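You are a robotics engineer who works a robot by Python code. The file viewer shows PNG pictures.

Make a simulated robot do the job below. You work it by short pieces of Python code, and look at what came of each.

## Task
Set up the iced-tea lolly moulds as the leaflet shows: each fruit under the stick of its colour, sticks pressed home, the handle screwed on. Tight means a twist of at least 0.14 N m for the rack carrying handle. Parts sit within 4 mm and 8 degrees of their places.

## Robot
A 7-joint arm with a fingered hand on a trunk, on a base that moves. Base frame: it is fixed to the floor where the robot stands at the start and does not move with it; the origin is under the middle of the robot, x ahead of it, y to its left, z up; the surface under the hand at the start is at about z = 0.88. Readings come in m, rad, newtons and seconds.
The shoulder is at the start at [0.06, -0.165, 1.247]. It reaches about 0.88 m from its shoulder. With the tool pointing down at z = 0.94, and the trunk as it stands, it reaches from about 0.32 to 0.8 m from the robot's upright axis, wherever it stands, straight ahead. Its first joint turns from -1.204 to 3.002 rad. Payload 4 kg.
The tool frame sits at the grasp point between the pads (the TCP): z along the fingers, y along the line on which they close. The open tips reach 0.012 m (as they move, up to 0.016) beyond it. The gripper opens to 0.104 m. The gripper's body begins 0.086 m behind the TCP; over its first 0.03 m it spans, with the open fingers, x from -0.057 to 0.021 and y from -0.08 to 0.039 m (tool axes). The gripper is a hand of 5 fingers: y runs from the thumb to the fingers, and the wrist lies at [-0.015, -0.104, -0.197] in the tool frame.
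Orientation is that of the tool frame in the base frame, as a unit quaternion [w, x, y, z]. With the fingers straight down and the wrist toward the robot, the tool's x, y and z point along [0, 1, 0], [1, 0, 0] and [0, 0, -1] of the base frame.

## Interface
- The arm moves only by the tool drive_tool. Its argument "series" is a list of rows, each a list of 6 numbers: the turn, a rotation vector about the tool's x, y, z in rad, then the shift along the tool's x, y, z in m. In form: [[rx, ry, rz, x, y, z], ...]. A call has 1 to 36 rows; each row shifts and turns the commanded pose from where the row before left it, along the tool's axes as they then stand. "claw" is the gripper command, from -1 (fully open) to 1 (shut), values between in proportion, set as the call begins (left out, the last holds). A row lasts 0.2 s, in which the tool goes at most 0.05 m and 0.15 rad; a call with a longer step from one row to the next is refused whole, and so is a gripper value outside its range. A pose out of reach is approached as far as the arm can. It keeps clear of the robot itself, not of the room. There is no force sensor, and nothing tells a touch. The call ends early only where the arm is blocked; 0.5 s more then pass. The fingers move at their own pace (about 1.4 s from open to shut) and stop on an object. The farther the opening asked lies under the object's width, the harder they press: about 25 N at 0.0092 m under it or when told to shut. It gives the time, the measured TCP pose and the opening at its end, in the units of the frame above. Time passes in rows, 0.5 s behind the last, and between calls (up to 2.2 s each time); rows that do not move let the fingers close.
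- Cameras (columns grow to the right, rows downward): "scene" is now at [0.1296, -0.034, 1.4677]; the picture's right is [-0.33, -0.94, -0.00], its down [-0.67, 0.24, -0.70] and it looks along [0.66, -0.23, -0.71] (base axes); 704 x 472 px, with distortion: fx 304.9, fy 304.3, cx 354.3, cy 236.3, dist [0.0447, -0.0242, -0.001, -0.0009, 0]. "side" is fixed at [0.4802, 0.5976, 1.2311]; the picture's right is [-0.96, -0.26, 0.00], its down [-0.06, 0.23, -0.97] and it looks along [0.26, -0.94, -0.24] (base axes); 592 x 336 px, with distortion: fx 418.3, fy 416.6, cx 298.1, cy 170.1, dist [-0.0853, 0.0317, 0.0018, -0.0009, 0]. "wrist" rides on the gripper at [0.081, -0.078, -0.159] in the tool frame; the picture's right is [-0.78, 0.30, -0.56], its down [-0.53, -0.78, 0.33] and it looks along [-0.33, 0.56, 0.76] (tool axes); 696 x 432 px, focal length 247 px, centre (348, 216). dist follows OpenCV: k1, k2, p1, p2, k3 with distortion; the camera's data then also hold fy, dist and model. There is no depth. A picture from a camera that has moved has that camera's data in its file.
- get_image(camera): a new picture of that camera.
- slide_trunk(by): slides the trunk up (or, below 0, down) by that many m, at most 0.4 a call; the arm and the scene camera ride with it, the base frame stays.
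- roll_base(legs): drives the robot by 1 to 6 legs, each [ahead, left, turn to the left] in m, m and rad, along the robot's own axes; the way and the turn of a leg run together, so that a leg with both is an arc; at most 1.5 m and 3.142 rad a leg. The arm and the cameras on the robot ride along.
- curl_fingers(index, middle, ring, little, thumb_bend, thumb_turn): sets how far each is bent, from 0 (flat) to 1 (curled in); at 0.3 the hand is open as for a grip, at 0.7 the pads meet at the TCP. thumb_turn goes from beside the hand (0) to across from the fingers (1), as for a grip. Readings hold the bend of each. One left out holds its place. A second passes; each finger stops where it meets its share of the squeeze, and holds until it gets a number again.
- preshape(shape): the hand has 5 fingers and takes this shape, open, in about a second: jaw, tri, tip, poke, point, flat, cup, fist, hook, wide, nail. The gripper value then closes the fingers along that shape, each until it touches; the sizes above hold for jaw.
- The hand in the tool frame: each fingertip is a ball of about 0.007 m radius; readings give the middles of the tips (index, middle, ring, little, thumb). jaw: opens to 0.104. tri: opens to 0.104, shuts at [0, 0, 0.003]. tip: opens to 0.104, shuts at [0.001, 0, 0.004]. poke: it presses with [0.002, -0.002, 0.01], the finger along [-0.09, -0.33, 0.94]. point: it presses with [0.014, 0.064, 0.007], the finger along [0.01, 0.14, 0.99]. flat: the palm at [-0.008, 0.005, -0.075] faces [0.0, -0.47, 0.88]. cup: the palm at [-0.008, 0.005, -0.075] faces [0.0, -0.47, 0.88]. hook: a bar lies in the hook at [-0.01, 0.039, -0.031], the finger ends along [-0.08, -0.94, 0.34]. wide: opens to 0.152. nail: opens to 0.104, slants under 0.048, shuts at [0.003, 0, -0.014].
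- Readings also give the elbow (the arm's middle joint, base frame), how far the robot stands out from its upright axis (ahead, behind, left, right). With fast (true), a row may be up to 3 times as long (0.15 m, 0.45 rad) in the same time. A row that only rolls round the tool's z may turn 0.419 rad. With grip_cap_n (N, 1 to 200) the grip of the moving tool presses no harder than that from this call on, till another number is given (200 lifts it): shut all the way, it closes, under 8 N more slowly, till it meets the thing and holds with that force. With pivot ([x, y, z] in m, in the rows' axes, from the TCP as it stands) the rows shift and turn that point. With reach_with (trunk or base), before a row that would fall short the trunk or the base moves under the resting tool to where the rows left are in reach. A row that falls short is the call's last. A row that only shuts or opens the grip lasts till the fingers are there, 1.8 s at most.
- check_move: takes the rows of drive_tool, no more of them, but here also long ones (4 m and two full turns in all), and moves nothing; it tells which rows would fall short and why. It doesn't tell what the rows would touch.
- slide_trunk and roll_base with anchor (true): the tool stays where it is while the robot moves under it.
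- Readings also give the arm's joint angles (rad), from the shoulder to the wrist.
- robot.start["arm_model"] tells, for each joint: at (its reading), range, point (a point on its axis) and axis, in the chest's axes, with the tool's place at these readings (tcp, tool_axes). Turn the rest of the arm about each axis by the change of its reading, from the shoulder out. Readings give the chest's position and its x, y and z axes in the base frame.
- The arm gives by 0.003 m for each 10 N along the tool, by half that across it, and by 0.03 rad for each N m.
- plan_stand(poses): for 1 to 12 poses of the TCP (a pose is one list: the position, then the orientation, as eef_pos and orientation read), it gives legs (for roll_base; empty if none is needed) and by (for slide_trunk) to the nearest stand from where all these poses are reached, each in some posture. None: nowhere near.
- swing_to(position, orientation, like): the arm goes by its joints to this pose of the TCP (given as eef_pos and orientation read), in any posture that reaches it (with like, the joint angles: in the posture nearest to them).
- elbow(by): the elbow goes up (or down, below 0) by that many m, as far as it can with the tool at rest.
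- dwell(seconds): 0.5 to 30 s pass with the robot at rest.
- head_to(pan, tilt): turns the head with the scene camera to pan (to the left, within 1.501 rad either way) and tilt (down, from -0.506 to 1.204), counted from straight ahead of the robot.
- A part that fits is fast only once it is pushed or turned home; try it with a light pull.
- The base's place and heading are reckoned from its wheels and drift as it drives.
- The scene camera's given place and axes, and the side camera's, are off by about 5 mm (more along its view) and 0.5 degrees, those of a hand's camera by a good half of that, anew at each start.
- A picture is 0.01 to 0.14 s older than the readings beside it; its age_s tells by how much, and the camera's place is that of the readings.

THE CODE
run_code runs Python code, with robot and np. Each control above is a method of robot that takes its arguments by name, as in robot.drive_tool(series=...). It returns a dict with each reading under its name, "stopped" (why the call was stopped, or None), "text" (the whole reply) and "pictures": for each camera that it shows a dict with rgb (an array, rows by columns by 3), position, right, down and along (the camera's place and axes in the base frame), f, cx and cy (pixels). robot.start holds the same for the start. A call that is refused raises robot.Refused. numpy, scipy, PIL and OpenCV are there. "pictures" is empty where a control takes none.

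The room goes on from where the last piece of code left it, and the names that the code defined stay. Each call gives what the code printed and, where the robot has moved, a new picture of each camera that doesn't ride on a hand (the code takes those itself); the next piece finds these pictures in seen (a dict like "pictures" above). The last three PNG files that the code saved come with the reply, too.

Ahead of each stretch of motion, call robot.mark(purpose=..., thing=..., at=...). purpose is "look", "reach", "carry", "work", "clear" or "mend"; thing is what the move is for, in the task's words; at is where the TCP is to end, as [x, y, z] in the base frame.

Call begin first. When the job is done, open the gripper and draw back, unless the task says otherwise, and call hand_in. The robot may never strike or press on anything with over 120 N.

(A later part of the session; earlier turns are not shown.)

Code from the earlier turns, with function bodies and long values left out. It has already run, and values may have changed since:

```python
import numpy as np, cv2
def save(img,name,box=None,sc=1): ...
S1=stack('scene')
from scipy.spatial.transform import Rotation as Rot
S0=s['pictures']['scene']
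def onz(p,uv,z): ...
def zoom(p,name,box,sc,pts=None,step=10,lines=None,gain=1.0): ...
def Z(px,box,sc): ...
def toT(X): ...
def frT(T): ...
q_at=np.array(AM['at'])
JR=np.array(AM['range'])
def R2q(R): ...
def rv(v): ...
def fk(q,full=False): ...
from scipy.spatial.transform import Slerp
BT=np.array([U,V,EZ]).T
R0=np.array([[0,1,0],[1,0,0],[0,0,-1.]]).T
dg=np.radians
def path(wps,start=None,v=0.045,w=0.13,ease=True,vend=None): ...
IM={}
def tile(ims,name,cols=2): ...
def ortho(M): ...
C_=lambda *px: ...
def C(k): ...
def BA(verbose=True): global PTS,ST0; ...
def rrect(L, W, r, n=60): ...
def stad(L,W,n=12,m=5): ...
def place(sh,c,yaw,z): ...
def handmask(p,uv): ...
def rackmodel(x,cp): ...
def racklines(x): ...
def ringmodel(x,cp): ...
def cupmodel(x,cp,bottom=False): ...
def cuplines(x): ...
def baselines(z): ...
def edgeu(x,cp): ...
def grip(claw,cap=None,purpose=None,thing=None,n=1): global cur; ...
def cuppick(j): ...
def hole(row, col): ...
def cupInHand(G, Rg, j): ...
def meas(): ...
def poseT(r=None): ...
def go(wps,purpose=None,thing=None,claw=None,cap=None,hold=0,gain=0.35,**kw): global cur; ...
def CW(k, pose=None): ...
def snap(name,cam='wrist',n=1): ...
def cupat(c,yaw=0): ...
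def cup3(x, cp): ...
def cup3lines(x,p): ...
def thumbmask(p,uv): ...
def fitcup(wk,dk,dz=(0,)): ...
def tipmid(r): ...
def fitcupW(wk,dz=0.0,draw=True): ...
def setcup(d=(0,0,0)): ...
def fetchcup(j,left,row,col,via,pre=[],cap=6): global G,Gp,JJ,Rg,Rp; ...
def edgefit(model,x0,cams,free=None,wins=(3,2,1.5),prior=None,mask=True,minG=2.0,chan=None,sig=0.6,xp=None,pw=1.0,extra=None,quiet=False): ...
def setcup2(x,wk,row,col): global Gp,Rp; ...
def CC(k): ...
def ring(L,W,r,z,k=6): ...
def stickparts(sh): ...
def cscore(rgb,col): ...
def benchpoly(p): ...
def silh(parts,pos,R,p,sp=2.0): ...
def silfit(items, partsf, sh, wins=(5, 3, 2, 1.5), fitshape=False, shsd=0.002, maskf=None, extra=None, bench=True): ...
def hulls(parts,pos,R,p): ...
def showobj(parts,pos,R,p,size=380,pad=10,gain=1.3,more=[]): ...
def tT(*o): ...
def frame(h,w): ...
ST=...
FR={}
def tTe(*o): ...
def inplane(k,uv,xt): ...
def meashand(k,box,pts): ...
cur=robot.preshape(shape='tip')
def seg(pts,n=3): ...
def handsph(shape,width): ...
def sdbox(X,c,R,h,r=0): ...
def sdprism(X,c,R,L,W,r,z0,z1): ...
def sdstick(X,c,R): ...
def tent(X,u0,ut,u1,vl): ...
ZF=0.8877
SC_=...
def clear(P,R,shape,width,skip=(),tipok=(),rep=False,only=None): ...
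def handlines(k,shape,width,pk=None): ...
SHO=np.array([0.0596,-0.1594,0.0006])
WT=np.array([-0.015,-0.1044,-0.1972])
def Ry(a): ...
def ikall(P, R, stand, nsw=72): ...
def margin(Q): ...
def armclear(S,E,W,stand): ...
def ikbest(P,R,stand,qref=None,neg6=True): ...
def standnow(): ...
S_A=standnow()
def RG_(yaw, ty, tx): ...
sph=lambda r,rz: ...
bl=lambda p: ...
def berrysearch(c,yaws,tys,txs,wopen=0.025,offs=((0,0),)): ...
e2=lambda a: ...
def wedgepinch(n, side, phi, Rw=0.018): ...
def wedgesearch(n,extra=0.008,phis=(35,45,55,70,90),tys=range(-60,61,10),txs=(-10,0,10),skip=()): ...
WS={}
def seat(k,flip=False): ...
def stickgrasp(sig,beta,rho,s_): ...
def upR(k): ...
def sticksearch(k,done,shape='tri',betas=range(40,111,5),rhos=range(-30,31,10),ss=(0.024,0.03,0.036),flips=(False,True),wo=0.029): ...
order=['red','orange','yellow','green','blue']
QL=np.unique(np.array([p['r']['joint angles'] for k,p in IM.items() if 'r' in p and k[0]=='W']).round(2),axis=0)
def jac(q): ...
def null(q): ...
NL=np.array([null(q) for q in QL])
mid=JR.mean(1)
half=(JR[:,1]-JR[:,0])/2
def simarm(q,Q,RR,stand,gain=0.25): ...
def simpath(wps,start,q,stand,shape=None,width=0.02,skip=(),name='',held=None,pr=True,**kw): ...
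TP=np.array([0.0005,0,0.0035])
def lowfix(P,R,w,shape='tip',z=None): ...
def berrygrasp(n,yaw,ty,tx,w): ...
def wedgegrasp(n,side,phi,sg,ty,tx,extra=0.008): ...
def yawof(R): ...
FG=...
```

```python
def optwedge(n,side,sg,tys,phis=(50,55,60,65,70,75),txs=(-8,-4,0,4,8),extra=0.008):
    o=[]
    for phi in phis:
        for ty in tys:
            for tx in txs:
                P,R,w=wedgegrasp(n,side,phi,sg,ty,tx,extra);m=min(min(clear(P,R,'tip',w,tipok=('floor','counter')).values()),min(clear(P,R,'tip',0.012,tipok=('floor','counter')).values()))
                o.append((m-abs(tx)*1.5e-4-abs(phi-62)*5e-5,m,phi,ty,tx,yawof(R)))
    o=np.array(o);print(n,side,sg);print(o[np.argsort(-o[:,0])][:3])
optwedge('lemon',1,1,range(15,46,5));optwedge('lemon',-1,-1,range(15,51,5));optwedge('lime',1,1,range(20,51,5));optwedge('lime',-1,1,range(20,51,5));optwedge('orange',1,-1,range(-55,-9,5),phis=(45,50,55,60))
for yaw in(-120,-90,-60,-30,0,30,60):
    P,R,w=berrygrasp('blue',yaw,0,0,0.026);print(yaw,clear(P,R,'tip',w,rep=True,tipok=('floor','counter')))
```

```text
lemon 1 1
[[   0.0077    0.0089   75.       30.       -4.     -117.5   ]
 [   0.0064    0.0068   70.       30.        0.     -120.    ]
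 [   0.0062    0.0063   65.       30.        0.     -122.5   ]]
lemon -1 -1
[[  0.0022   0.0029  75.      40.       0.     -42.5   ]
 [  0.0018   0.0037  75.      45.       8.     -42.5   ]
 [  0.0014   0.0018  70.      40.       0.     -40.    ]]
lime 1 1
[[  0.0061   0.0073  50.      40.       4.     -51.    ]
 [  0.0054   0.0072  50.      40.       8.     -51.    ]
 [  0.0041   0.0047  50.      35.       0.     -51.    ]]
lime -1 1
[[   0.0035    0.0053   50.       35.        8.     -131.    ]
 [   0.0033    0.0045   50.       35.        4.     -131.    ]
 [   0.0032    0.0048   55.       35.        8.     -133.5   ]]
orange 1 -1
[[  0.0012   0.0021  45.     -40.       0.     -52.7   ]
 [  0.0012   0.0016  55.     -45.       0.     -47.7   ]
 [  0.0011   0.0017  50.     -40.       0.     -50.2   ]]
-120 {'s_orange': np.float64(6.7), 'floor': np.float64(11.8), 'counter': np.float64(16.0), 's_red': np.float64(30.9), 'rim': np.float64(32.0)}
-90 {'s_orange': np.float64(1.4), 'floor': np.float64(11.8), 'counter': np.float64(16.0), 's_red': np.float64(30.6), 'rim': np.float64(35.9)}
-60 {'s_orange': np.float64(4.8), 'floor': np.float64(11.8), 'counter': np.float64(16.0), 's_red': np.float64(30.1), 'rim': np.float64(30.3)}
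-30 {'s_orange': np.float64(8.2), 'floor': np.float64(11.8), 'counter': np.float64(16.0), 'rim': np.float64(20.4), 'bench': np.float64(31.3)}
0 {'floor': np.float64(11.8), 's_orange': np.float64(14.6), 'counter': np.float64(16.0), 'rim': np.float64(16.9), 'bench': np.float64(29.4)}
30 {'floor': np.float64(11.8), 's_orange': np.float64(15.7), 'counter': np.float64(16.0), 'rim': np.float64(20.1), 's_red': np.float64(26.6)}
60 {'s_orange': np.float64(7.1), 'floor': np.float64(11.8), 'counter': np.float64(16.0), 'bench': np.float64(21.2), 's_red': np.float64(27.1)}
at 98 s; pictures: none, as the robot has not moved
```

```python
FG=dict(rasp=berrygrasp('rasp',80,20,-8,0.027),orange=wedgegrasp('orange',1,47,-1,-35,-5),lemon=wedgegrasp('lemon',1,68,1,30,-2),lime=wedgegrasp('lime',1,52,1,38,4),blue=berrygrasp('blue',-30,0,0,0.025),black=berrygrasp('black',-60,-51,0,0.026))
FSLOT=dict(rasp=(0,0),orange=(0,1),lemon=(0,2),lime=(1,0),blue=(1,1),black=(1,2))
DR=dict(rasp=RG_(70,0,0),orange=RG_(-60,0,0),lemon=RG_(-100,10,0),lime=RG_(-65,0,0),blue=RG_(-60,0,0),black=RG_(-70,0,0))
def droppose(k): R=DR[k];return hole(*FSLOT[k])+[0,0,0.9865]-R@TP,R
def bestapp(P,R,w,shape='tip',held=None,L=0.075,skip=()):
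    hs=handsph(shape,w);best=[]
    if held is not None: hs=(np.vstack([hs[0],held]),np.r_[hs[1],np.ones(len(held),int)])
    for az in range(0,360,20):
        for el in(0,10,20,30,40,50,60):
            if el==0 and az: continue
            d=np.r_[np.sin(dg(el))*e2(az),np.cos(dg(el))];ts=np.linspace(0.004,L,14)
            m=np.array([min(clear(P+t*d,R,hs,0,tipok=('floor','counter'),skip=skip).values()) for t in ts]);best.append((np.minimum(m,0.015).min()+0.3*np.minimum(m,0.015).mean()-el*1e-5,m.min(),az,el))
    b=max(best);return np.r_[np.sin(dg(b[3]))*e2(b[2]),np.cos(dg(b[3]))],b
AP={}
for k,(P,R,w) in FG.items():
    AP[k],b=bestapp(P,R,w,held=np.array([[0,0,0.004,0.0085]]));print(k,AP[k],b)
def fruitplan(k,start):
    P,R,w=FG[k];D,Rd=droppose(k);H=P+0.075*AP[k];mid=lambda A,B,z:np.r_[(A[:2]+B[:2])/2,z]
    Rm=lambda A,B:Slerp([0,1],Rot.from_matrix([A,B]))(0.5).as_matrix()
    reach=[(mid(start[0],H,1.045),Rm(start[1],R)),(H+[0,0,0.04],R),(H,R,0.03)]
    return reach,[(P,R,0.015)],[(H,R,0.025),(H+[0,0,0.045],R),(mid(H,D,1.05),Rm(R,Rd)),(D+[0,0,0.03],Rd),(D,Rd,0.02)]
for vb in(0.10,0.16):
    SB=np.array([0.12,vb,np.pi/2,1.246]);P,R=poseT();Rz=rv([0,0,np.pi/2-S_A[2]]);st=(Rz@(P-[S_A[0],S_A[1],0])+[SB[0],SB[1],0],Rz@R);q=cur['joint angles'];print('stand',SB,st[0])
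    for k in FG:
        a_,b_,c_=fruitplan(k,st)
        st,q,_=simpath(a_+b_,st,q,SB,'tip',FG[k][2],name=k)
        st,q,_=simpath(c_,st,q,SB,'tip',0.014,name='  drop')
```

```text
rasp [ 0.25  -0.433  0.866] (np.float64(0.009796679597283524), np.float64(0.006801553969000524), 300, 30)
orange [-0.133   0.7544  0.6428] (np.float64(0.008371402720595807), np.float64(0.005363195920391966), 100, 50)
lemon [-0.7198 -0.262   0.6428] (np.float64(0.012489150159982997), np.float64(0.008939108145222762), 200, 50)
lime [-0.766   0.      0.6428] (np.float64(0.009679151238281137), np.float64(0.006057117803156297), 180, 50)
blue [-0.5868  0.4924  0.6428] (np.float64(0.016244951714457015), np.float64(0.012307658082688647), 140, 50)
black [0.1504 0.8529 0.5   ] (np.float64(-0.0050343124305555435), np.float64(-0.004836667470570763), 80, 60)
stand [0.12   0.1    1.5708 1.246 ] [0.4308 0.4684 1.0701]
rasp       rows 20 ikerr 0.0mm jm 0.18 arm 0.056 body 0.151 dq 0.23 q [ 2.46  2.12 -2.19  0.86  1.99 -1.28 -1.01] E [0.58 0.07 1.11] {'s_purple': 5.3, 'bench': 6.6, 'wall': 10.9}
  drop     rows 21 ikerr 488.5mm jm 0.02 arm 0.004 body 0.103 dq 0.52 q [ 2.5   2.55 -0.54  2.11  1.92 -1.99 -0.78] E [ 0.48 -0.02  1.04] {'cups': 2.0, 's_purple': 7.9, 'bench': 8.3}
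orange     rows 25 ikerr 476.5mm jm 0.02 arm 0.002 body 0.102 dq 0.61 q [ 0.06  1.97 -1.34  1.87  1.65 -1.21  2.22] E [0.6  0.16 1.36] {'rim': 1.7, 's_red': 2.1, 's_orange': 2.4}
  drop     rows 16 ikerr 118.2mm jm 0.02 arm 0.098 body 0.102 dq 0.66 q [ 0.56  2.55 -2.55  2.29  0.27 -0.48  2.98] E [ 0.48 -0.    1.47] {'cups': 2.0, 's_orange': 2.8, 'rim': 4.1}
lemon      rows 17 ikerr 207.1mm jm 0.02 arm 0.058 body 0.102 dq 0.55 q [ 2.12  2.55 -2.08  1.79  0.49 -1.99  2.98] E [ 0.49 -0.07  1.1 ] {'s_red': 4.3, 'cups': 5.8, 'bench': 6.8}
  drop     rows 15 ikerr 237.9mm jm 0.02 arm 0.061 body 0.102 dq 1.00 q [ 0.63  2.55 -2.55  2.07  1.   -0.43  2.98] E [ 0.48 -0.02  1.46] {'cups': 2.1, 's_red': 4.5, 'bench': 11.7}
lime       rows 15 ikerr 434.7mm jm 0.02 arm 0.073 body 0.102 dq 0.27 q [ 1.38  2.55 -2.42  2.05 -0.19 -0.6   2.98] E [ 0.48 -0.11  1.29] {'cups': 3.5, 'bench': 5.1, 'floor': 9.6}
  drop     rows 13 ikerr 509.7mm jm 0.02 arm 0.074 body 0.102 dq 0.28 q [ 0.59  2.55 -2.49  2.49  0.33 -0.85  2.98] E [ 0.48 -0.01  1.47] {'cups': 2.0, 'bench': 9.9, 'floor': 10.1}
blue       rows 17 ikerr 121.5mm jm 0.02 arm 0.137 body 0.103 dq 0.44 q [ 0.87  2.24 -1.95  2.22  0.69 -1.05  2.58] E [0.56 0.01 1.37] {'rim': 1.1, 'cups': 6.1, 's_orange': 8.5}
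  drop     rows 18 ikerr 266.4mm jm 0.02 arm 0.137 body 0.102 dq 0.52 q [ 0.67  2.55 -2.55  2.49 -0.12 -0.69  2.98] E [ 0.48 -0.02  1.45] {'cups': 2.0, 'rim': 5.1, 'floor': 11.9}
black      rows 19 ikerr 429.0mm jm 0.02 arm 0.085 body 0.102 dq 0.67 q [-1.13  2.08 -1.07  1.23  0.44  0.77  2.98] E [0.58 0.3  1.3 ] {'bench': -7.1, 'wall': 5.6, 'cups': 5.7}
  drop     rows 19 ikerr 424.8mm jm 0.02 arm 0.083 body 0.163 dq 0.52 q [-0.82  1.42 -2.17  2.19  2.34  1.24  1.93] E [0.61 0.1  1.21] {'bench': -4.1, 'cups': 2.0, 'wall': 5.6}
stand [0.12   0.16   1.5708 1.246 ] [0.4308 0.5284 1.0701]
rasp       rows 21 ikerr 0.0mm jm 0.17 arm 0.058 body 0.141 dq 0.23 q [ 2.34  2.19 -2.05  0.87  1.99 -1.35 -1.08] E [0.57 0.09 1.11] {'s_purple': 5.3, 'bench': 6.6, 'wall': 10.9}
  drop     rows 21 ikerr 517.9mm jm 0.02 arm 0.040 body 0.102 dq 0.43 q [ 2.41  2.55 -0.51  1.94  1.92 -1.99 -0.88] E [0.48 0.02 1.05] {'cups': 2.0, 's_purple': 7.9, 'bench': 8.3}
orange     rows 25 ikerr 505.5mm jm 0.02 arm 0.040 body 0.102 dq 0.92 q [ 0.07  2.01 -1.53  1.9   1.6  -1.04  2.21] E [0.6  0.21 1.37] {'rim': 1.7, 's_red': 2.1, 's_orange': 2.4}
  drop     rows 16 ikerr 4.9mm jm 0.02 arm 0.099 body 0.106 dq 0.63 q [-0.75  1.61 -2.17  2.12  2.28  1.09  1.88] E [0.62 0.21 1.25] {'cups': 2.0, 's_orange': 2.8, 'rim': 4.1}
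lemon      rows 17 ikerr 3.2mm jm 0.02 arm 0.098 body 0.157 dq 0.17 q [-1.1   2.05 -1.13  1.77  2.63 -0.29  2.98] E [0.59 0.35 1.3 ] {'s_red': 4.3, 'cups': 5.8, 'bench': 6.8}
  drop     rows 15 ikerr 242.3mm jm 0.02 arm 0.119 body 0.118 dq 0.43 q [ 0.49  2.39 -2.55  1.96  2.74  0.12  1.43] E [0.52 0.09 1.45] {'cups': 2.1, 's_red': 4.5, 'bench': 11.7}
lime       rows 15 ikerr 208.4mm jm 0.02 arm 0.054 body 0.102 dq 0.71 q [-0.57  1.57 -1.94  1.83  2.62  1.28  1.99] E [0.62 0.2  1.24] {'cups': 3.5, 'bench': 5.1, 'floor': 9.6}
  drop     rows 13 ikerr 21.0mm jm 0.02 arm 0.055 body 0.166 dq 0.16 q [-0.68  1.74 -2.12  2.49  2.44  1.15  1.62] E [0.62 0.24 1.29] {'cups': 2.0, 'bench': 9.9, 'floor': 10.1}
blue       rows 17 ikerr 92.2mm jm 0.02 arm 0.098 body 0.133 dq 0.24 q [-1.13  2.24 -1.15  2.21  2.8   0.7   1.34] E [0.56 0.4  1.32] {'rim': 1.1, 'cups': 6.1, 's_orange': 8.5}
  drop     rows 18 ikerr 52.3mm jm 0.02 arm 0.101 body 0.133 dq 0.25 q [-0.82  1.42 -2.16  2.26  2.39  1.38  1.73] E [0.61 0.16 1.21] {'cups': 2.0, 'rim': 5.1, 'floor': 11.9}
black      rows 19 ikerr 446.1mm jm 0.02 arm 0.090 body 0.166 dq 0.49 q [-1.13  1.94 -1.    1.18  0.29  0.68  2.98] E [0.6  0.32 1.28] {'bench': -7.1, 'wall': 5.6, 'cups': 5.7}
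  drop     rows 19 ikerr 441.9mm jm 0.02 arm 0.092 body 0.170 dq 0.37 q [-0.89  1.25 -2.18  1.99  2.34  1.28  2.04] E [0.6  0.12 1.18] {'bench': -4.1, 'cups': 2.0, 'wall': 5.6}
at 98 s; pictures: none, as the robot has not moved
```

```python
import time;t0=time.time()
def cands(n,yaws,tys,txs,w,mmin):
    o=berrysearch(FR[n],yaws,tys,txs,w);return o[o[:,0]>=mmin]
CR=cands('rasp',list(range(-90,-39,10))+list(range(40,111,10)),range(-50,51,5),(-12,-6,0,6,12),0.026,0.003)
CB=cands('black',range(-75,-39,5),range(-64,-35,4),(-8,-4,0,4,8,12),0.025,0.003)
print(len(CR),len(CB));print(CR[np.argsort(CR[:,5])][:16]);print(CB[np.argsort(CB[:,5])][:12]);print(time.time()-t0)
def cpose(n,r_): R=RG_(*r_[1:4]);return FR[n]-R@TP+[0,0,r_[4]],R
def ubase(hd,rc=0.08,gap=0.018): return 0.383-gap-((0.24-rc)*(abs(np.cos(hd))+abs(np.sin(hd)))+rc)
for n,cs in(('rasp',CR[np.argsort(CR[:,5]-3*CR[:,0])][:10]),('black',CB[np.argsort(CB[:,5]-3*CB[:,0])][:8])):
  for hd in(0,30,45,60,75,90):
    best=[]
    for dv in(-0.15,-0.08,0,0.08,0.15):
        for z in(1.10,1.17,1.246):
            for r_ in cs:
                h=dg(hd);st=np.array([ubase(h),r_[6]+dv-(rv([0,0,h])@SHO)[1],h,z]);m,d,q,E=ikbest(*cpose(n,r_),st)
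                if q is not None: best.append((m,d,dv,z,*r_[:4],*q,*st[:2]))
    if best: print(n,hd,np.array(max(best)).round(3))
```

```text
11 36
[[  0.0031 -60.     -30.      12.       0.0045   0.8509   0.4371   1.0996]
 [  0.0055  60.      40.     -12.       0.0042   0.8638   0.1531   1.0189]
 [  0.0063  80.      20.     -12.       0.004    0.8654   0.1854   1.0574]
 [  0.0038  60.      35.       0.       0.       0.8663   0.1836   1.0513]
 [  0.0059  70.      30.     -12.       0.0041   0.868    0.1706   1.0406]
 [  0.0039  80.      20.      -6.       0.0018   0.8684   0.2023   1.069 ]
 [  0.0044  60.      40.      -6.       0.002    0.8704   0.1645   1.0299]
 [  0.0059  90.      15.     -12.       0.0039   0.8747   0.1963   1.0637]
 [  0.0071  80.      25.     -12.       0.004    0.8811   0.1843   1.0496]
 [  0.0061  70.      35.     -12.       0.0041   0.8819   0.1678   1.0304]
 [  0.0047  90.      20.     -12.       0.004    0.891    0.1977   1.0574]]
[[  0.0035 -55.     -48.       0.       0.0003   0.8463   0.0799   1.0419]
 [  0.0043 -55.     -52.      -4.       0.0006   0.8491   0.0931   1.0246]
 [  0.0047 -50.     -56.       4.       0.0017   0.852    0.0893   1.0295]
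 [  0.006  -55.     -52.       0.       0.0003   0.8544   0.0856   1.0319]
 [  0.0033 -60.     -44.       4.       0.0017   0.8569   0.0598   1.0595]
 [  0.0032 -50.     -56.       8.       0.0031   0.8581   0.082    1.0373]
 [  0.0053 -55.     -52.       4.       0.0017   0.8599   0.0776   1.0402]
 [  0.004  -60.     -52.      -8.       0.0021   0.8601   0.095    1.0178]
 [  0.0045 -60.     -48.       0.       0.0003   0.8605   0.0746   1.0419]
 [  0.0053 -55.     -56.       0.       0.0003   0.8618   0.0908   1.0212]
 [  0.0031 -50.     -60.       8.       0.0031   0.8634   0.0886   1.0261]
 [  0.0057 -60.     -52.      -4.       0.0006   0.8644   0.0875   1.0246]]
10.76722264289856
rasp 30 [  0.399   0.653   0.      1.1     0.003 -60.    -30.     12.      1.533   0.316   1.421   0.434  -2.05   -1.591   0.581   0.066   0.545]
rasp 45 [  0.5     0.646   0.08    1.17    0.003 -60.    -30.     12.      1.285   0.648   1.314   0.548  -1.72   -1.487   0.465   0.059   0.588]
rasp 60 [  0.5     0.647   0.      1.17    0.006  70.     30.    -12.      0.807   1.219  -0.721   0.538   2.348  -1.385  -0.999   0.066   0.199]
rasp 75 [ 0.5    0.646 -0.15   1.17   0.004 60.    40.    -6.     0.675  1.213 -0.528  0.557  2.276 -1.171 -0.611  0.089 -0.002]
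rasp 90 [  0.5     0.646  -0.15    1.246   0.007  80.     25.    -12.     -0.042   1.16    0.383   0.551   2.048  -1.259  -1.04    0.125  -0.025]
black 30 [  0.435   0.651   0.      1.1     0.003 -55.    -48.      0.      1.342   0.324   1.072   0.47   -1.97   -1.57    0.439   0.066   0.188]
black 45 [  0.5     0.646   0.      1.17    0.003 -55.    -48.      0.      1.159   0.517   1.207   0.556  -1.912  -1.505   0.486   0.059   0.15 ]
black 60 [  0.5     0.647   0.15    1.1     0.004 -60.    -48.      0.      1.272   1.006   1.584   0.543  -2.278  -1.354   0.372   0.066   0.253]
black 75 [  0.5     0.645   0.15    1.246   0.003 -60.    -44.      4.      0.181   1.005   1.707   0.569  -1.202  -1.502   0.461   0.089   0.193]
black 90 [  0.5     0.63   -0.15    1.246   0.005 -55.    -52.      4.      1.017   0.855   2.022   0.743  -2.345  -1.501   0.652   0.125  -0.132]
at 98 s; pictures: none, as the robot has not moved
```

```python
snap('S12','scene',3)
tile([zoom(S0,None,(100,330,460,472),5,gain=1.6,step=20),zoom(IM['S12'],None,(120,330,480,472),5,gain=1.6,step=20)],'a.png',1)
tile([zoom(S1,None,(150,330,420,472),5,gain=1.6,step=20),zoom(IM['D11'],None,(400,180,592,336),5,gain=1.8,step=20)],'b.png',1)
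save(IM['Wh5']['rgb'],'c.png',None,2)
```

```text
at 100 s; pictures: a.png, b.png, c.png
```

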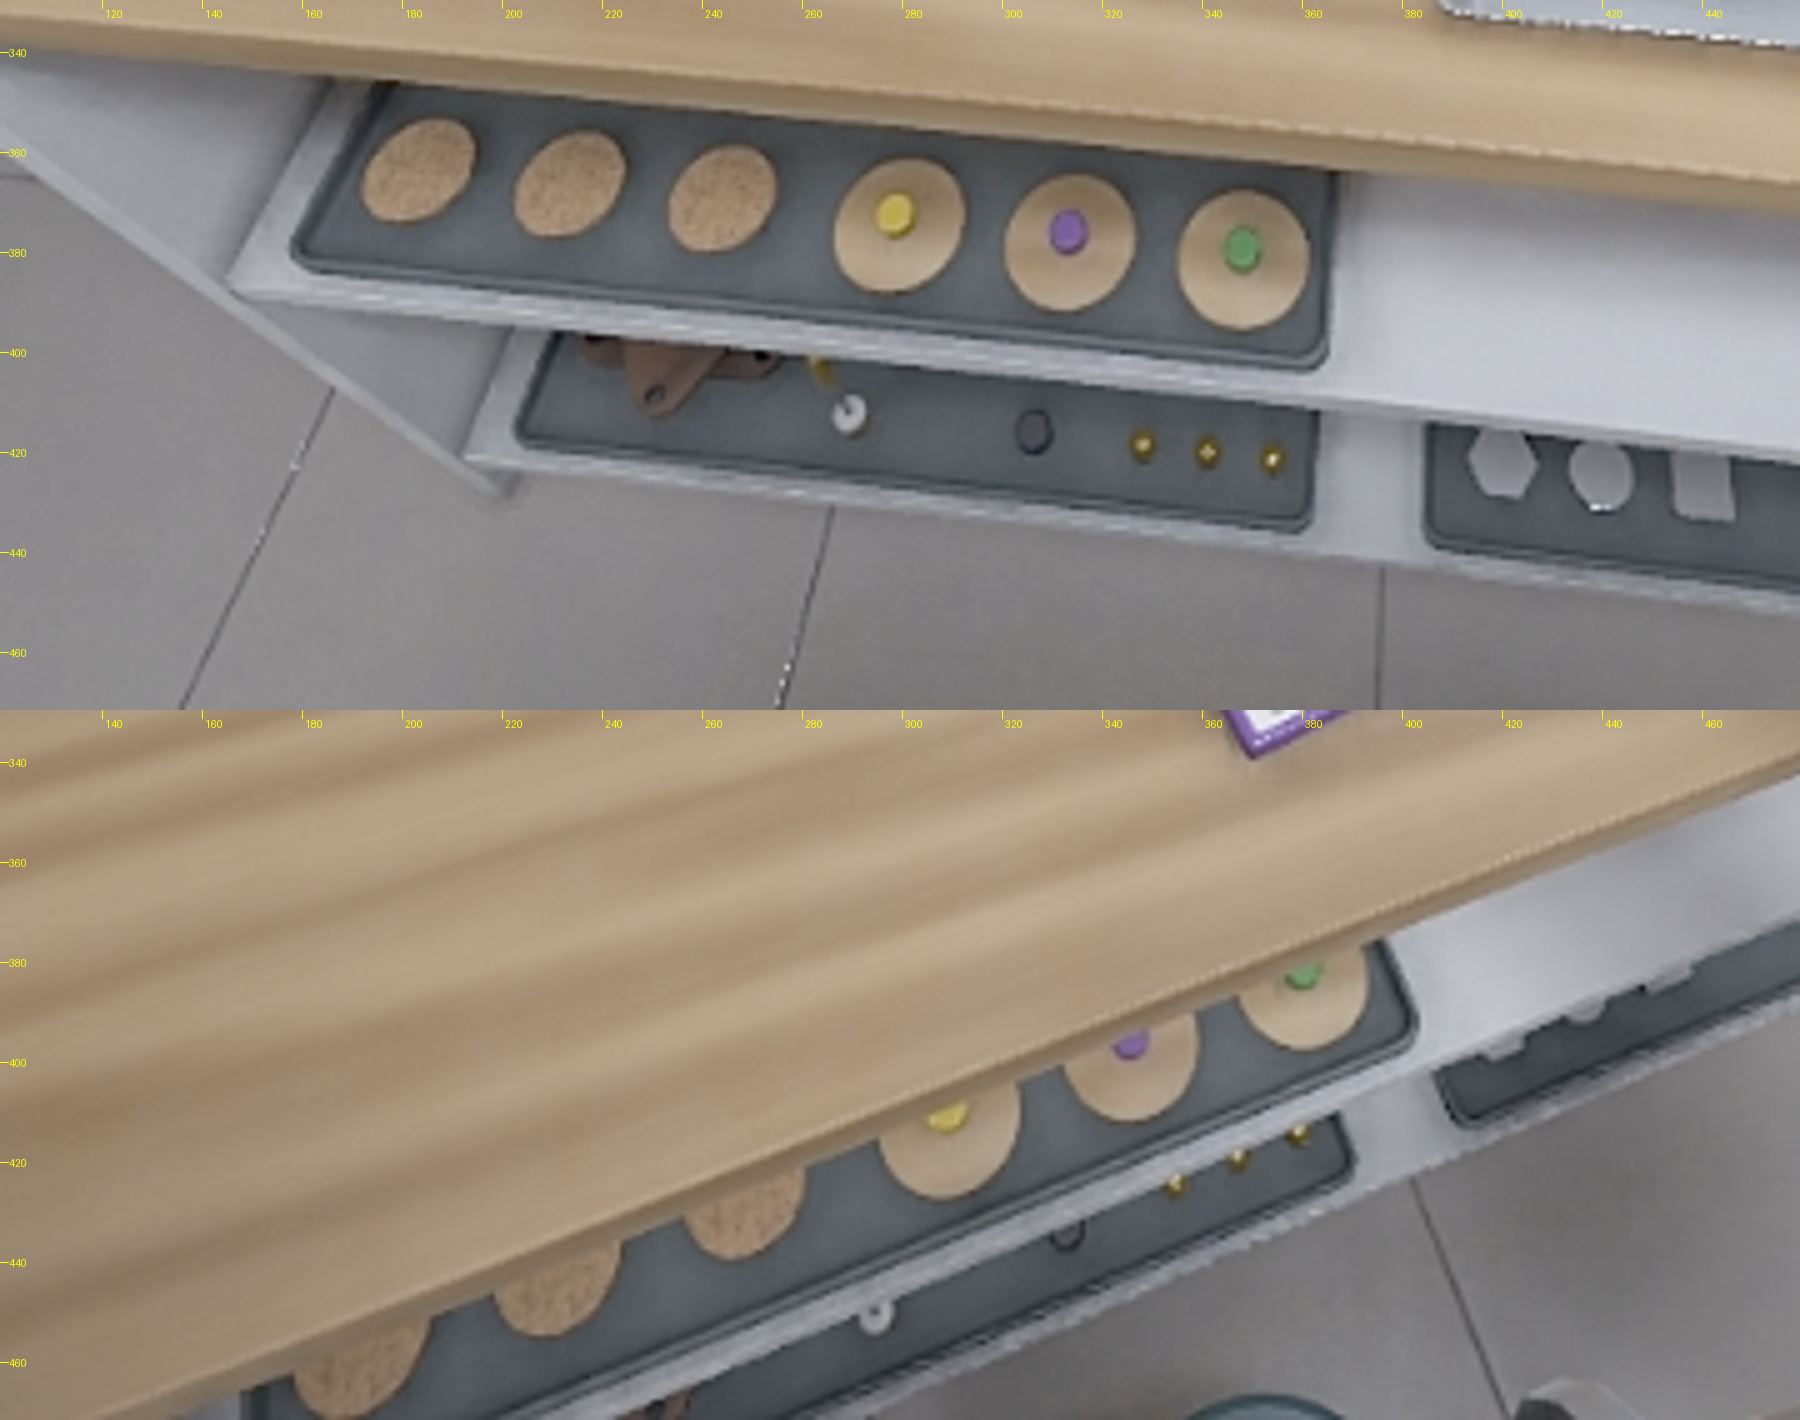

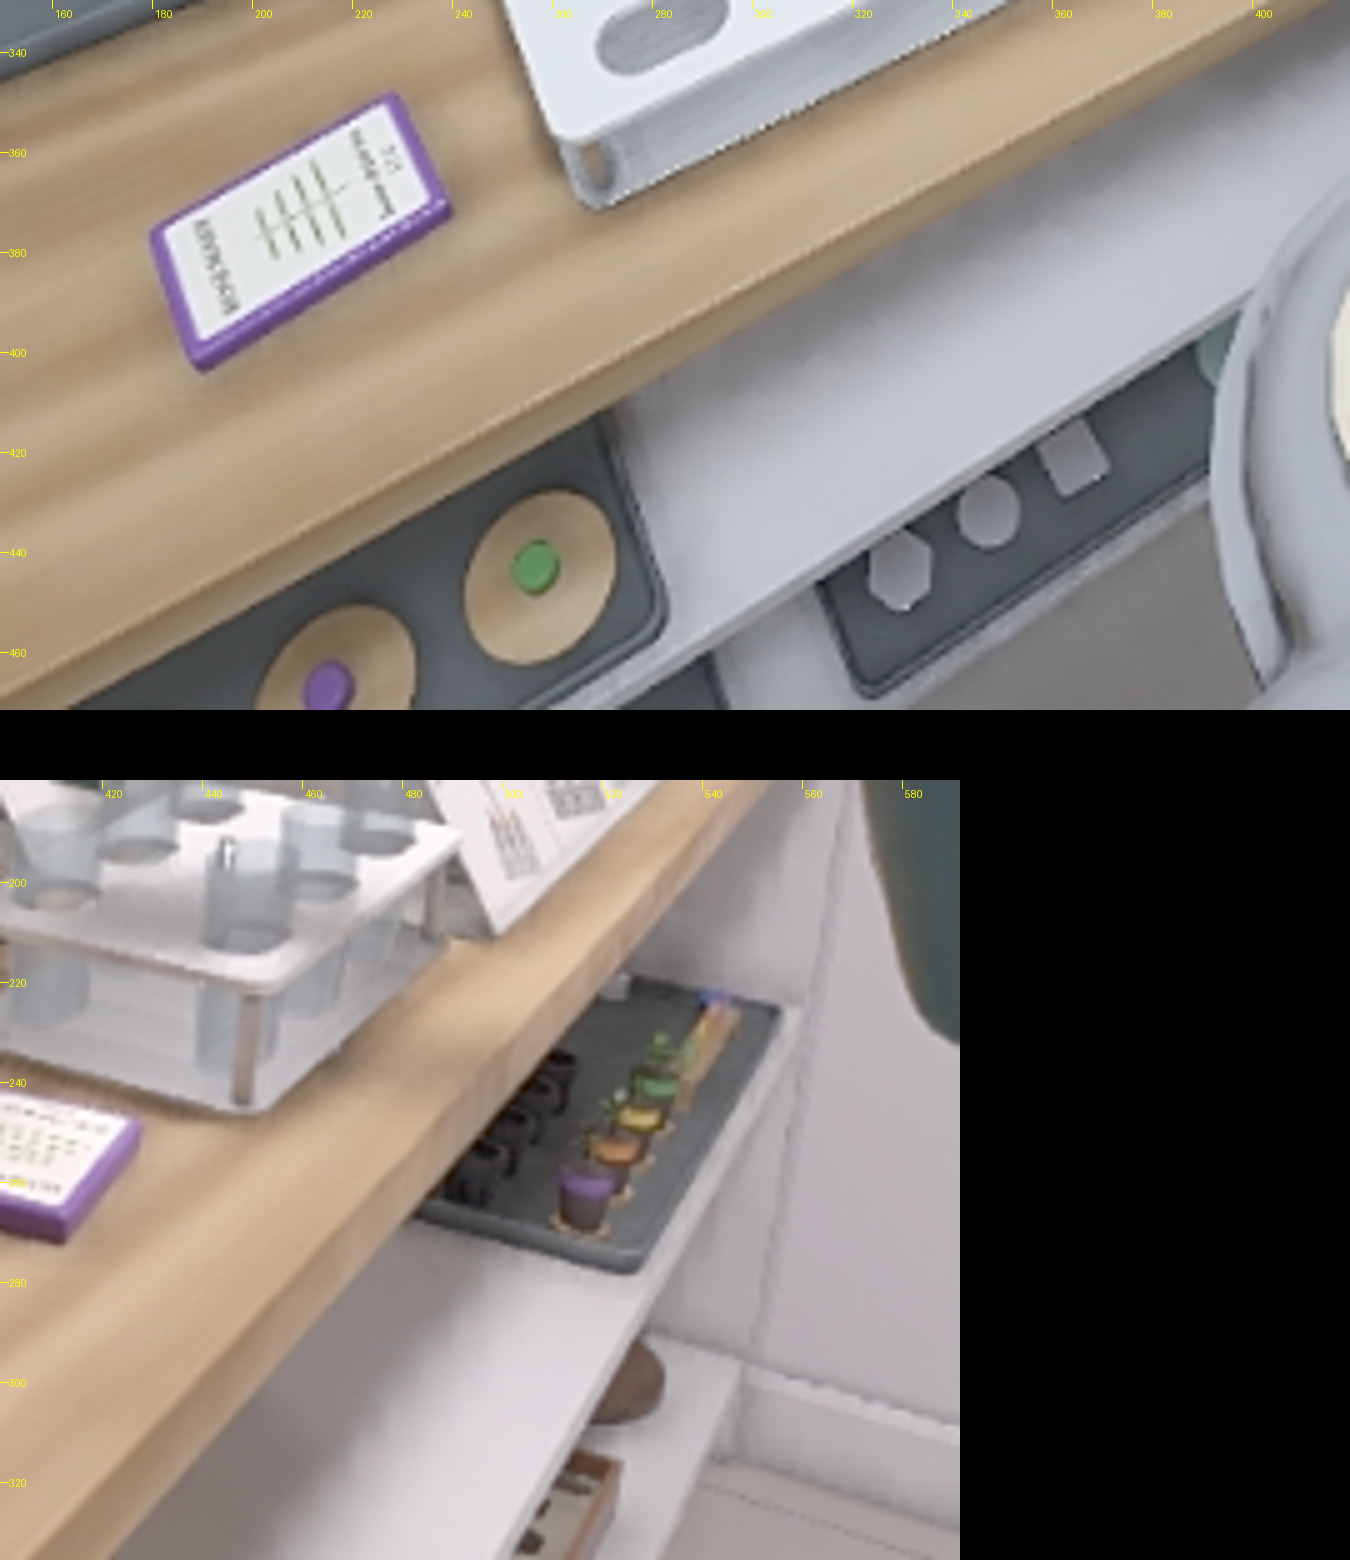

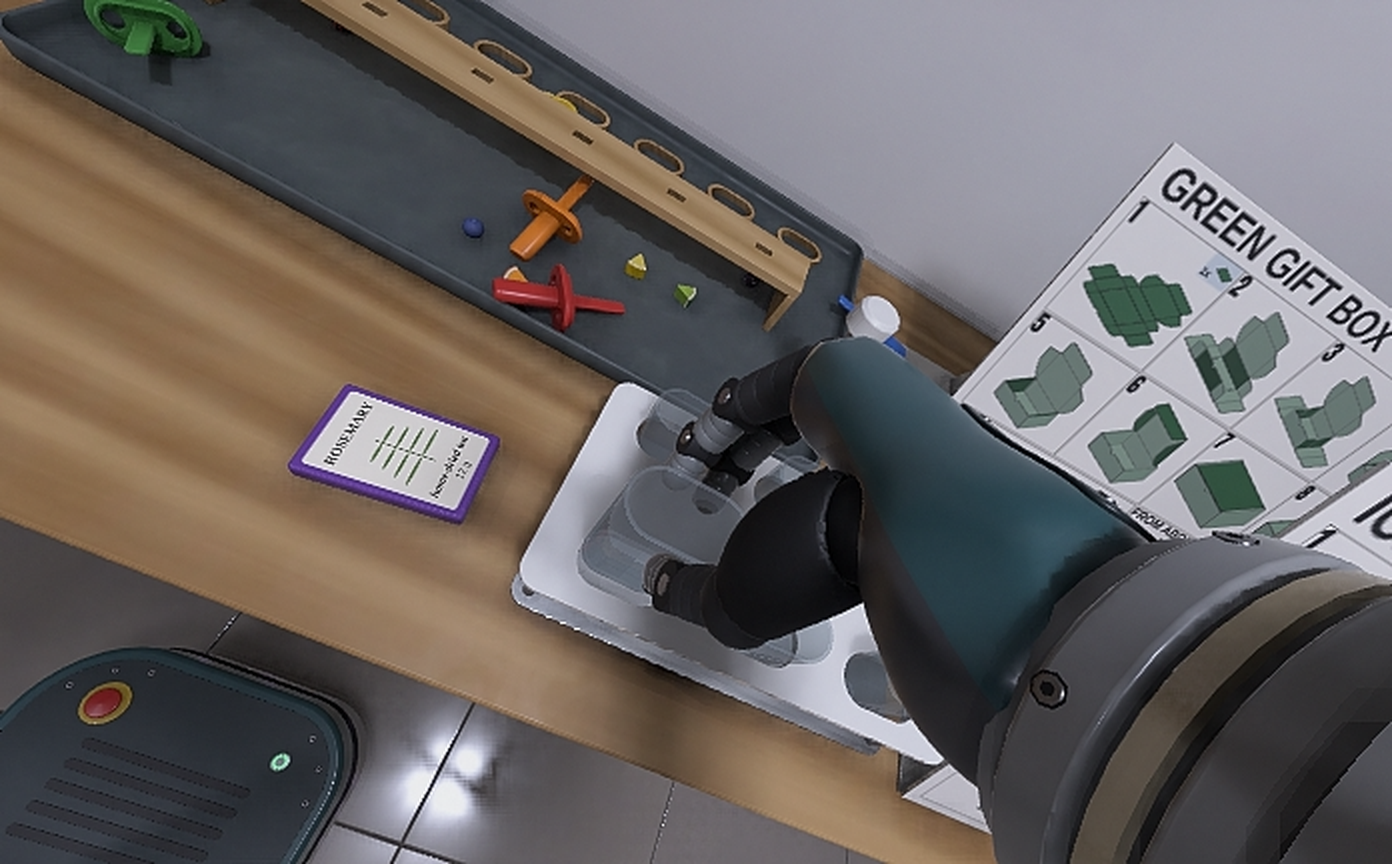

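```python
a5=lambda *p:Z(p,(100,330),5);b5=lambda x,y:Z((x,y-710),(120,330),5);c5=lambda *p:Z(p,(150,330),5);d5=lambda x,y:Z((x,y-780),(400,180),5)
g=tTe(('S0',a5(1242,248)),('S12',b5(1302,972)),('S1',c5(536,566)))
t1=tTe(('S0',a5(1322,365)),('S12',b5(1410,1040)),('S1',c5(660,630)))
b1=tTe(('S0',a5(1272,459)),('S12',b5(1299,1134)));b2=tTe(('S0',a5(848,415)),('S12',b5(876,1316)))
t2=tTe(('S0',a5(1432,548)),('S12',b5(1462,1126)),('S1',c5(872,698)))
for z in(t1[2]-0.015,t1[2]-0.025): print('upper',z,toT(onz(C('S0'),[a5(1400,402),a5(1780,436),a5(250,288)],z))[:,0],toT(onz(C('S12'),[b5(1440,1052),b5(1780,918)],z))[:,0],toT(onz(C('S1'),[c5(830,560),c5(1220,305)],z))[:,0])
for z in(t2[2]-0.015,t2[2]-0.025): print('lower',z,toT(onz(C('S0'),[a5(1380,553),a5(480,458)],z))[:,0],toT(onz(C('S12'),[b5(1410,1166)],z))[:,0])
print('foot',toT(onz(C('S0'),a5(512,492),0)),'side',toT(onz(C('S0'),a5(230,288),t1[2]-0.02)))
for z in(0.08,0.15,0.22): print(z,(toT(onz(CC('Wh5'),np.array([(172,647),(290,675),(345,700),(365,735),(358,785),(303,860)])/2,z))[:,:2]-S_A[:2]).round(3).tolist())
```

```text
[0.4592 0.0653 0.5323] [[-0.1, 0.3], [0.0, -0.7], [-0.1, 0.4]]
[0.4098 0.0166 0.5046] [[-1.2, 0.2], [0.2, -0.1], [0.9, -0.9]]
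[0.4459 0.0448 0.1426] [[-0.2, 0.3], [0.0, -0.4]]
[0.4415 0.3686 0.1607] [[-0.0, 0.0], [0.0, -0.0]]
[ 0.4101 -0.0799  0.1124] [[-0.1, -0.6], [0.1, 0.4], [0.3, -0.0]]
upper 0.48964930146987184 [0.4001 0.4048 0.3983] [0.401  0.3978] [0.3975 0.4008]
upper 0.47964930146987184 [0.4028 0.4076 0.401 ] [0.4027 0.3994] [0.4003 0.4037]
lower 0.0974406211058545 [0.4041 0.4018] [0.4028]
lower 0.08744062110585449 [0.4061 0.4038] [0.404]
foot [0.3997 0.6698 0.    ] side [0.3986 0.671  0.4846]
0.08 [[0.185, 0.161], [0.204, -0.013], [0.199, -0.111], [0.164, -0.171], [0.1, -0.203], [-0.002, -0.188]]
0.15 [[0.19, 0.133], [0.208, -0.03], [0.203, -0.122], [0.17, -0.178], [0.111, -0.208], [0.015, -0.194]]
0.22 [[0.195, 0.106], [0.212, -0.047], [0.207, -0.133], [0.177, -0.185], [0.121, -0.213], [0.032, -0.2]]
at 100 s; pictures: none, as the robot has not moved
```

```python
def chkrows(poses,start=None):
    p,R=start or poseT();rows=[]
    for P,Rn in poses: rows.append(np.r_[Rot.from_matrix(R.T@Rn).as_rotvec(),R.T@(P-p)].tolist());p,R=P,Rn
    return robot.check_move(series=rows)['text'].split('\nfingertips')[0]
Sh=np.array([S_A[0],S_A[1],S_A[3]])+rv([0,0,S_A[2]])@SHO
for nm,R in(('rasp',FG['rasp'][1]),('black',RG_(-55,-52,0))):
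  for d in(0.64,0.648,0.653,0.657):
    dirv=np.array([1,0.05 if nm=='rasp' else -0.1,-0.08]);W=Sh+d*dirv/np.linalg.norm(dirv);P=W-R@WT
    print(nm,d,chkrows([(np.array([0.62,0.1,1.08]),R0),(P+[-0.06,0,0.02],R),(P,R)]))
for z in(1.08,1.12,1.16):
    SB=np.array([0.154,0.305,0,z])
    for n,g in(('rasp',berrygrasp('rasp',80,20,-8,0.027)),('black',berrygrasp('black',-55,-52,0,0.026))):
        m,d,q,E=ikbest(g[0],g[1],SB,qref=np.array([1.2,0.3,-1,0.7,0.7,-1,0.5]));print(z,n,round(m,2),round(d,4),q,E)
```

```text
rasp 0.64 every row is in reach
rasp 0.648 every row is in reach
rasp 0.653 every row is in reach
rasp 0.657 every row is in reach
black 0.64 every row is in reach
black 0.648 every row is in reach
black 0.653 every row is in reach
black 0.657 every row is in reach
1.08 rasp 0.34 0.6559 [ 1.4015  0.0304 -0.6384  0.3745  1.4949 -1.6614 -1.007 ] [0.5516 0.1472 1.0391]
1.08 black 0.28 0.6454 [ 1.6715  0.3023 -2.282   0.5596  1.2324 -1.7235  0.8283] [0.5423 0.0589 1.1007]
1.12 rasp 0.28 0.6581 [ 1.3558  0.0032 -0.5548  0.3165  1.3946 -1.6341 -1.0849] [0.5494 0.1551 1.0647]
1.12 black 0.35 0.6496 [ 1.2284 -0.0338  0.5541  0.496  -1.5882 -1.5888  0.354 ] [0.5397 0.1466 1.0224]
1.16 rasp -1 0.6626 None None
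1.16 black 0.33 0.6563 [ 1.4454  0.2535 -1.9948  0.365   0.9602 -1.671   0.8157] [0.5437 0.078  1.1107]
at 102 s; pictures: scene, side
```

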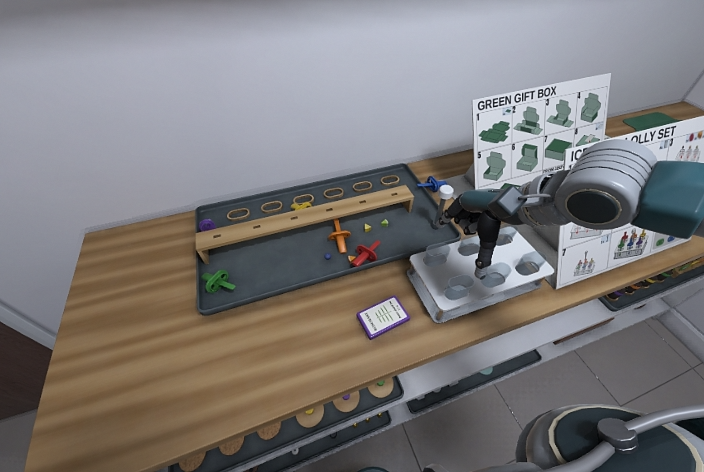

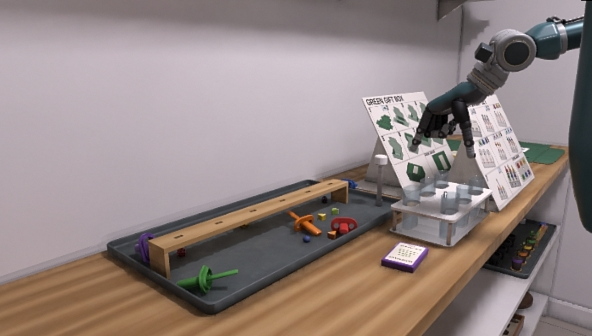

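```python
def p7(P,R): return frT(P).tolist()+R2q(BT@R)
gr=berrygrasp('rasp',80,20,-8,0.027);gb=berrygrasp('black',-58,-52,0,0.026)
for nm,ps in(('both',[gr,gb]),('rasp',[gr]),('black',[gb]),('both+drop',[gr,gb,droppose('black'),droppose('lime')])):
    r=robot.plan_stand(poses=[p7(g[0],g[1]) for g in ps]);print(nm,r['text'])
print(toT(np.array(cur['robot x, y, heading'])),S_A)
```

```text
both legs: [[0.0, -0.075, 0.0], [0.0, 0.0, 1.047]]
by: -0.2
rasp legs: [[0.0, 0.0, 1.047]]
by: -0.1
black legs: [[0.0, -0.075, 0.0], [0.0, 0.0, 1.047]]
by: -0.2
both+drop legs: [[0.0, 0.0, 1.047]]
by: -0.2
[ 0.1132  0.2649 -0.427 ] [0.1155 0.2598 0.0041 1.2459]
at 104 s; pictures: scene, side
```

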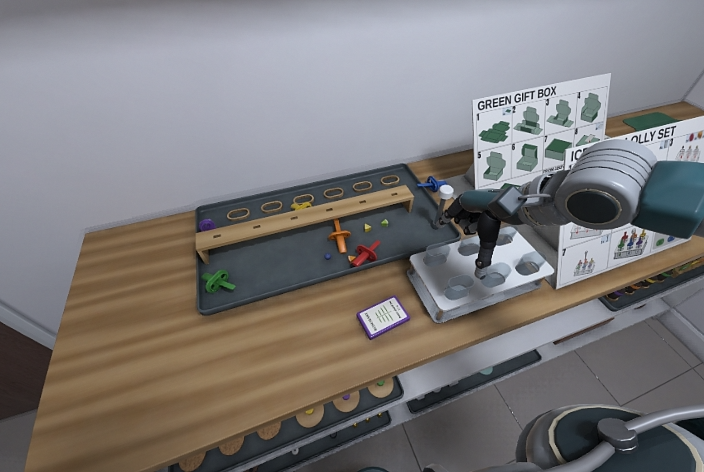

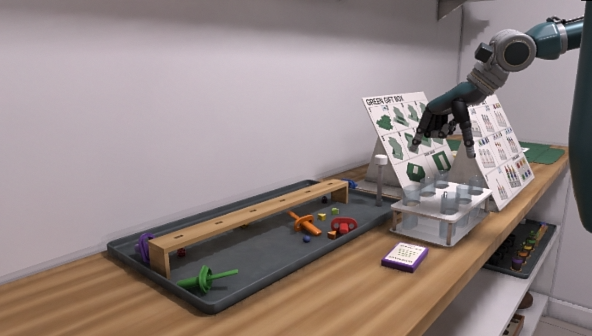

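```python
def clearN(Ps,Rs,hs,skip=(),only=None,tipok=('floor','counter')):
    X=np.einsum('nij,mj->nmi',Rs,hs[0][:,:3])+Ps[:,None];m=np.full(len(Ps),9.)
    for k,f in SC_.items():
        if k in skip or (only and k not in only): continue
        d=f(X)-hs[0][:,3]
        if k in tipok: d=np.where(hs[1]==1,np.where(d<-0.0003,d,1),d)
        m=np.minimum(m,d.min(1))
    return m
def withheld(hs,held): return (np.vstack([hs[0],held]),np.r_[hs[1],np.ones(len(held),int)]) if held is not None else hs
def dense(poses,n=6):
    Ps=[];Rs=[]
    for (A,Ra),(B,Rb) in zip(poses[:-1],poses[1:]):
        t=np.linspace(0,1,n+1)[1:];Ps.append(A+np.outer(t,B-A));Rs.append(Ra@Rot.from_rotvec(np.outer(t,Rot.from_matrix(Ra.T@Rb).as_rotvec())).as_matrix())
    return np.vstack(Ps),np.vstack(Rs)
def shoulder(st): return np.array([st[0],st[1],st[3]])+rv([0,0,st[2]])@SHO
def optexit(P,R,hs,stand,ztop=0.985,iters=25,seed=0,skip=(),x0=None,rotw=0.002,dmax=0.65,cap=0.012):
    rng=np.random.default_rng(seed);near=[k for k,v in clear(P+[0,0,0.03],R,hs,0).items() if (v<0.09 or k=='wall') and k not in skip];Sh=shoulder(stand)
    def mk(x):
        x=x.reshape(3,6);return [(P+x[i,:3]*0.01,rv(x[i,3:]*0.1)@R) for i in range(3)]
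    def cost(x):
        w=mk(x);Ps,Rs=dense([(P,R)]+w,6);m=clearN(Ps,Rs,hs,only=near);d=np.linalg.norm(Ps+Rs@WT-Sh,axis=1)
        L=np.linalg.norm(np.diff(np.vstack([P]+[a for a,b in w]),axis=0),axis=1);xr=np.vstack([np.zeros(3),x.reshape(3,6)[:,3:]])
        return -(np.minimum(m,cap).min()+0.5*np.minimum(m,cap).mean())+np.maximum(d-dmax,0).max()*2+max(0,ztop-w[-1][0][2])+0.02*L.sum()+0.3*(L**2).sum()+rotw*0.1*np.linalg.norm(np.diff(xr,axis=0),axis=1).sum()+0.3*abs(L[0]-0.015),m.min()
    h=(ztop-P[2])*100;mu=np.array([0,0,1.5,0,0,0,0,0,h*0.5,0,0,0,0,0,h,0,0,0.]) if x0 is None else np.array(x0,float);sd=np.tile([.8,.8,.6,.6,.6,.6],3)*np.repeat([0.8,1.5,2],6);best=(cost(mu)[0],mu)
    for it in range(iters):
        Xs=mu+sd*rng.standard_normal((50,18));Xs[0]=best[1];c=np.array([cost(x)[0] for x in Xs]);i=np.argsort(c)[:8]
        if c[i[0]]<best[0]: best=(c[i[0]],Xs[i[0]])
        sd=0.6*sd+0.4*np.sqrt(((Xs[i]-mu)**2).mean(0));mu=Xs[i].mean(0)
    print('exit min %.1f mm'%(cost(best[1])[1]*1000),best[1].reshape(3,6).round(1).tolist());return mk(best[1])
hd=dg(25);SB=np.array([0.137,0.15-(rv([0,0,hd])@SHO)[1],hd,1.246]);print(SB,shoulder(SB))
FG['black']=berrygrasp('black',-58,-52,0,0.026)
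BERRY=np.array([[0,0,0.0035,0.0085]]);t0=time.time()
EX={}
for k in('rasp','black'):
    P,R,w=FG[k];EX[k]=optexit(P,R,withheld(handsph('tip',w),BERRY),SB,iters=30)
print(time.time()-t0)
```

```text
[0.137  0.2693 0.4363 1.246 ] [0.2584 0.15   1.2466]
exit min 7.9 mm [[0.5, -1.2, 0.8, 1.2, -0.4, 0.9], [1.2, -0.6, 4.3, 1.3, -0.7, 0.4], [1.3, -0.4, 8.4, 0.7, -0.7, 0.3]]
exit min 8.2 mm [[1.2, -0.0, 0.9, -1.2, -0.8, 0.2], [3.3, -0.2, 4.0, -1.3, -0.8, 1.2], [3.1, -0.3, 8.7, -1.2, -0.6, 1.4]]
23.908525228500366
at 104 s; pictures: none, as the robot has not moved
```

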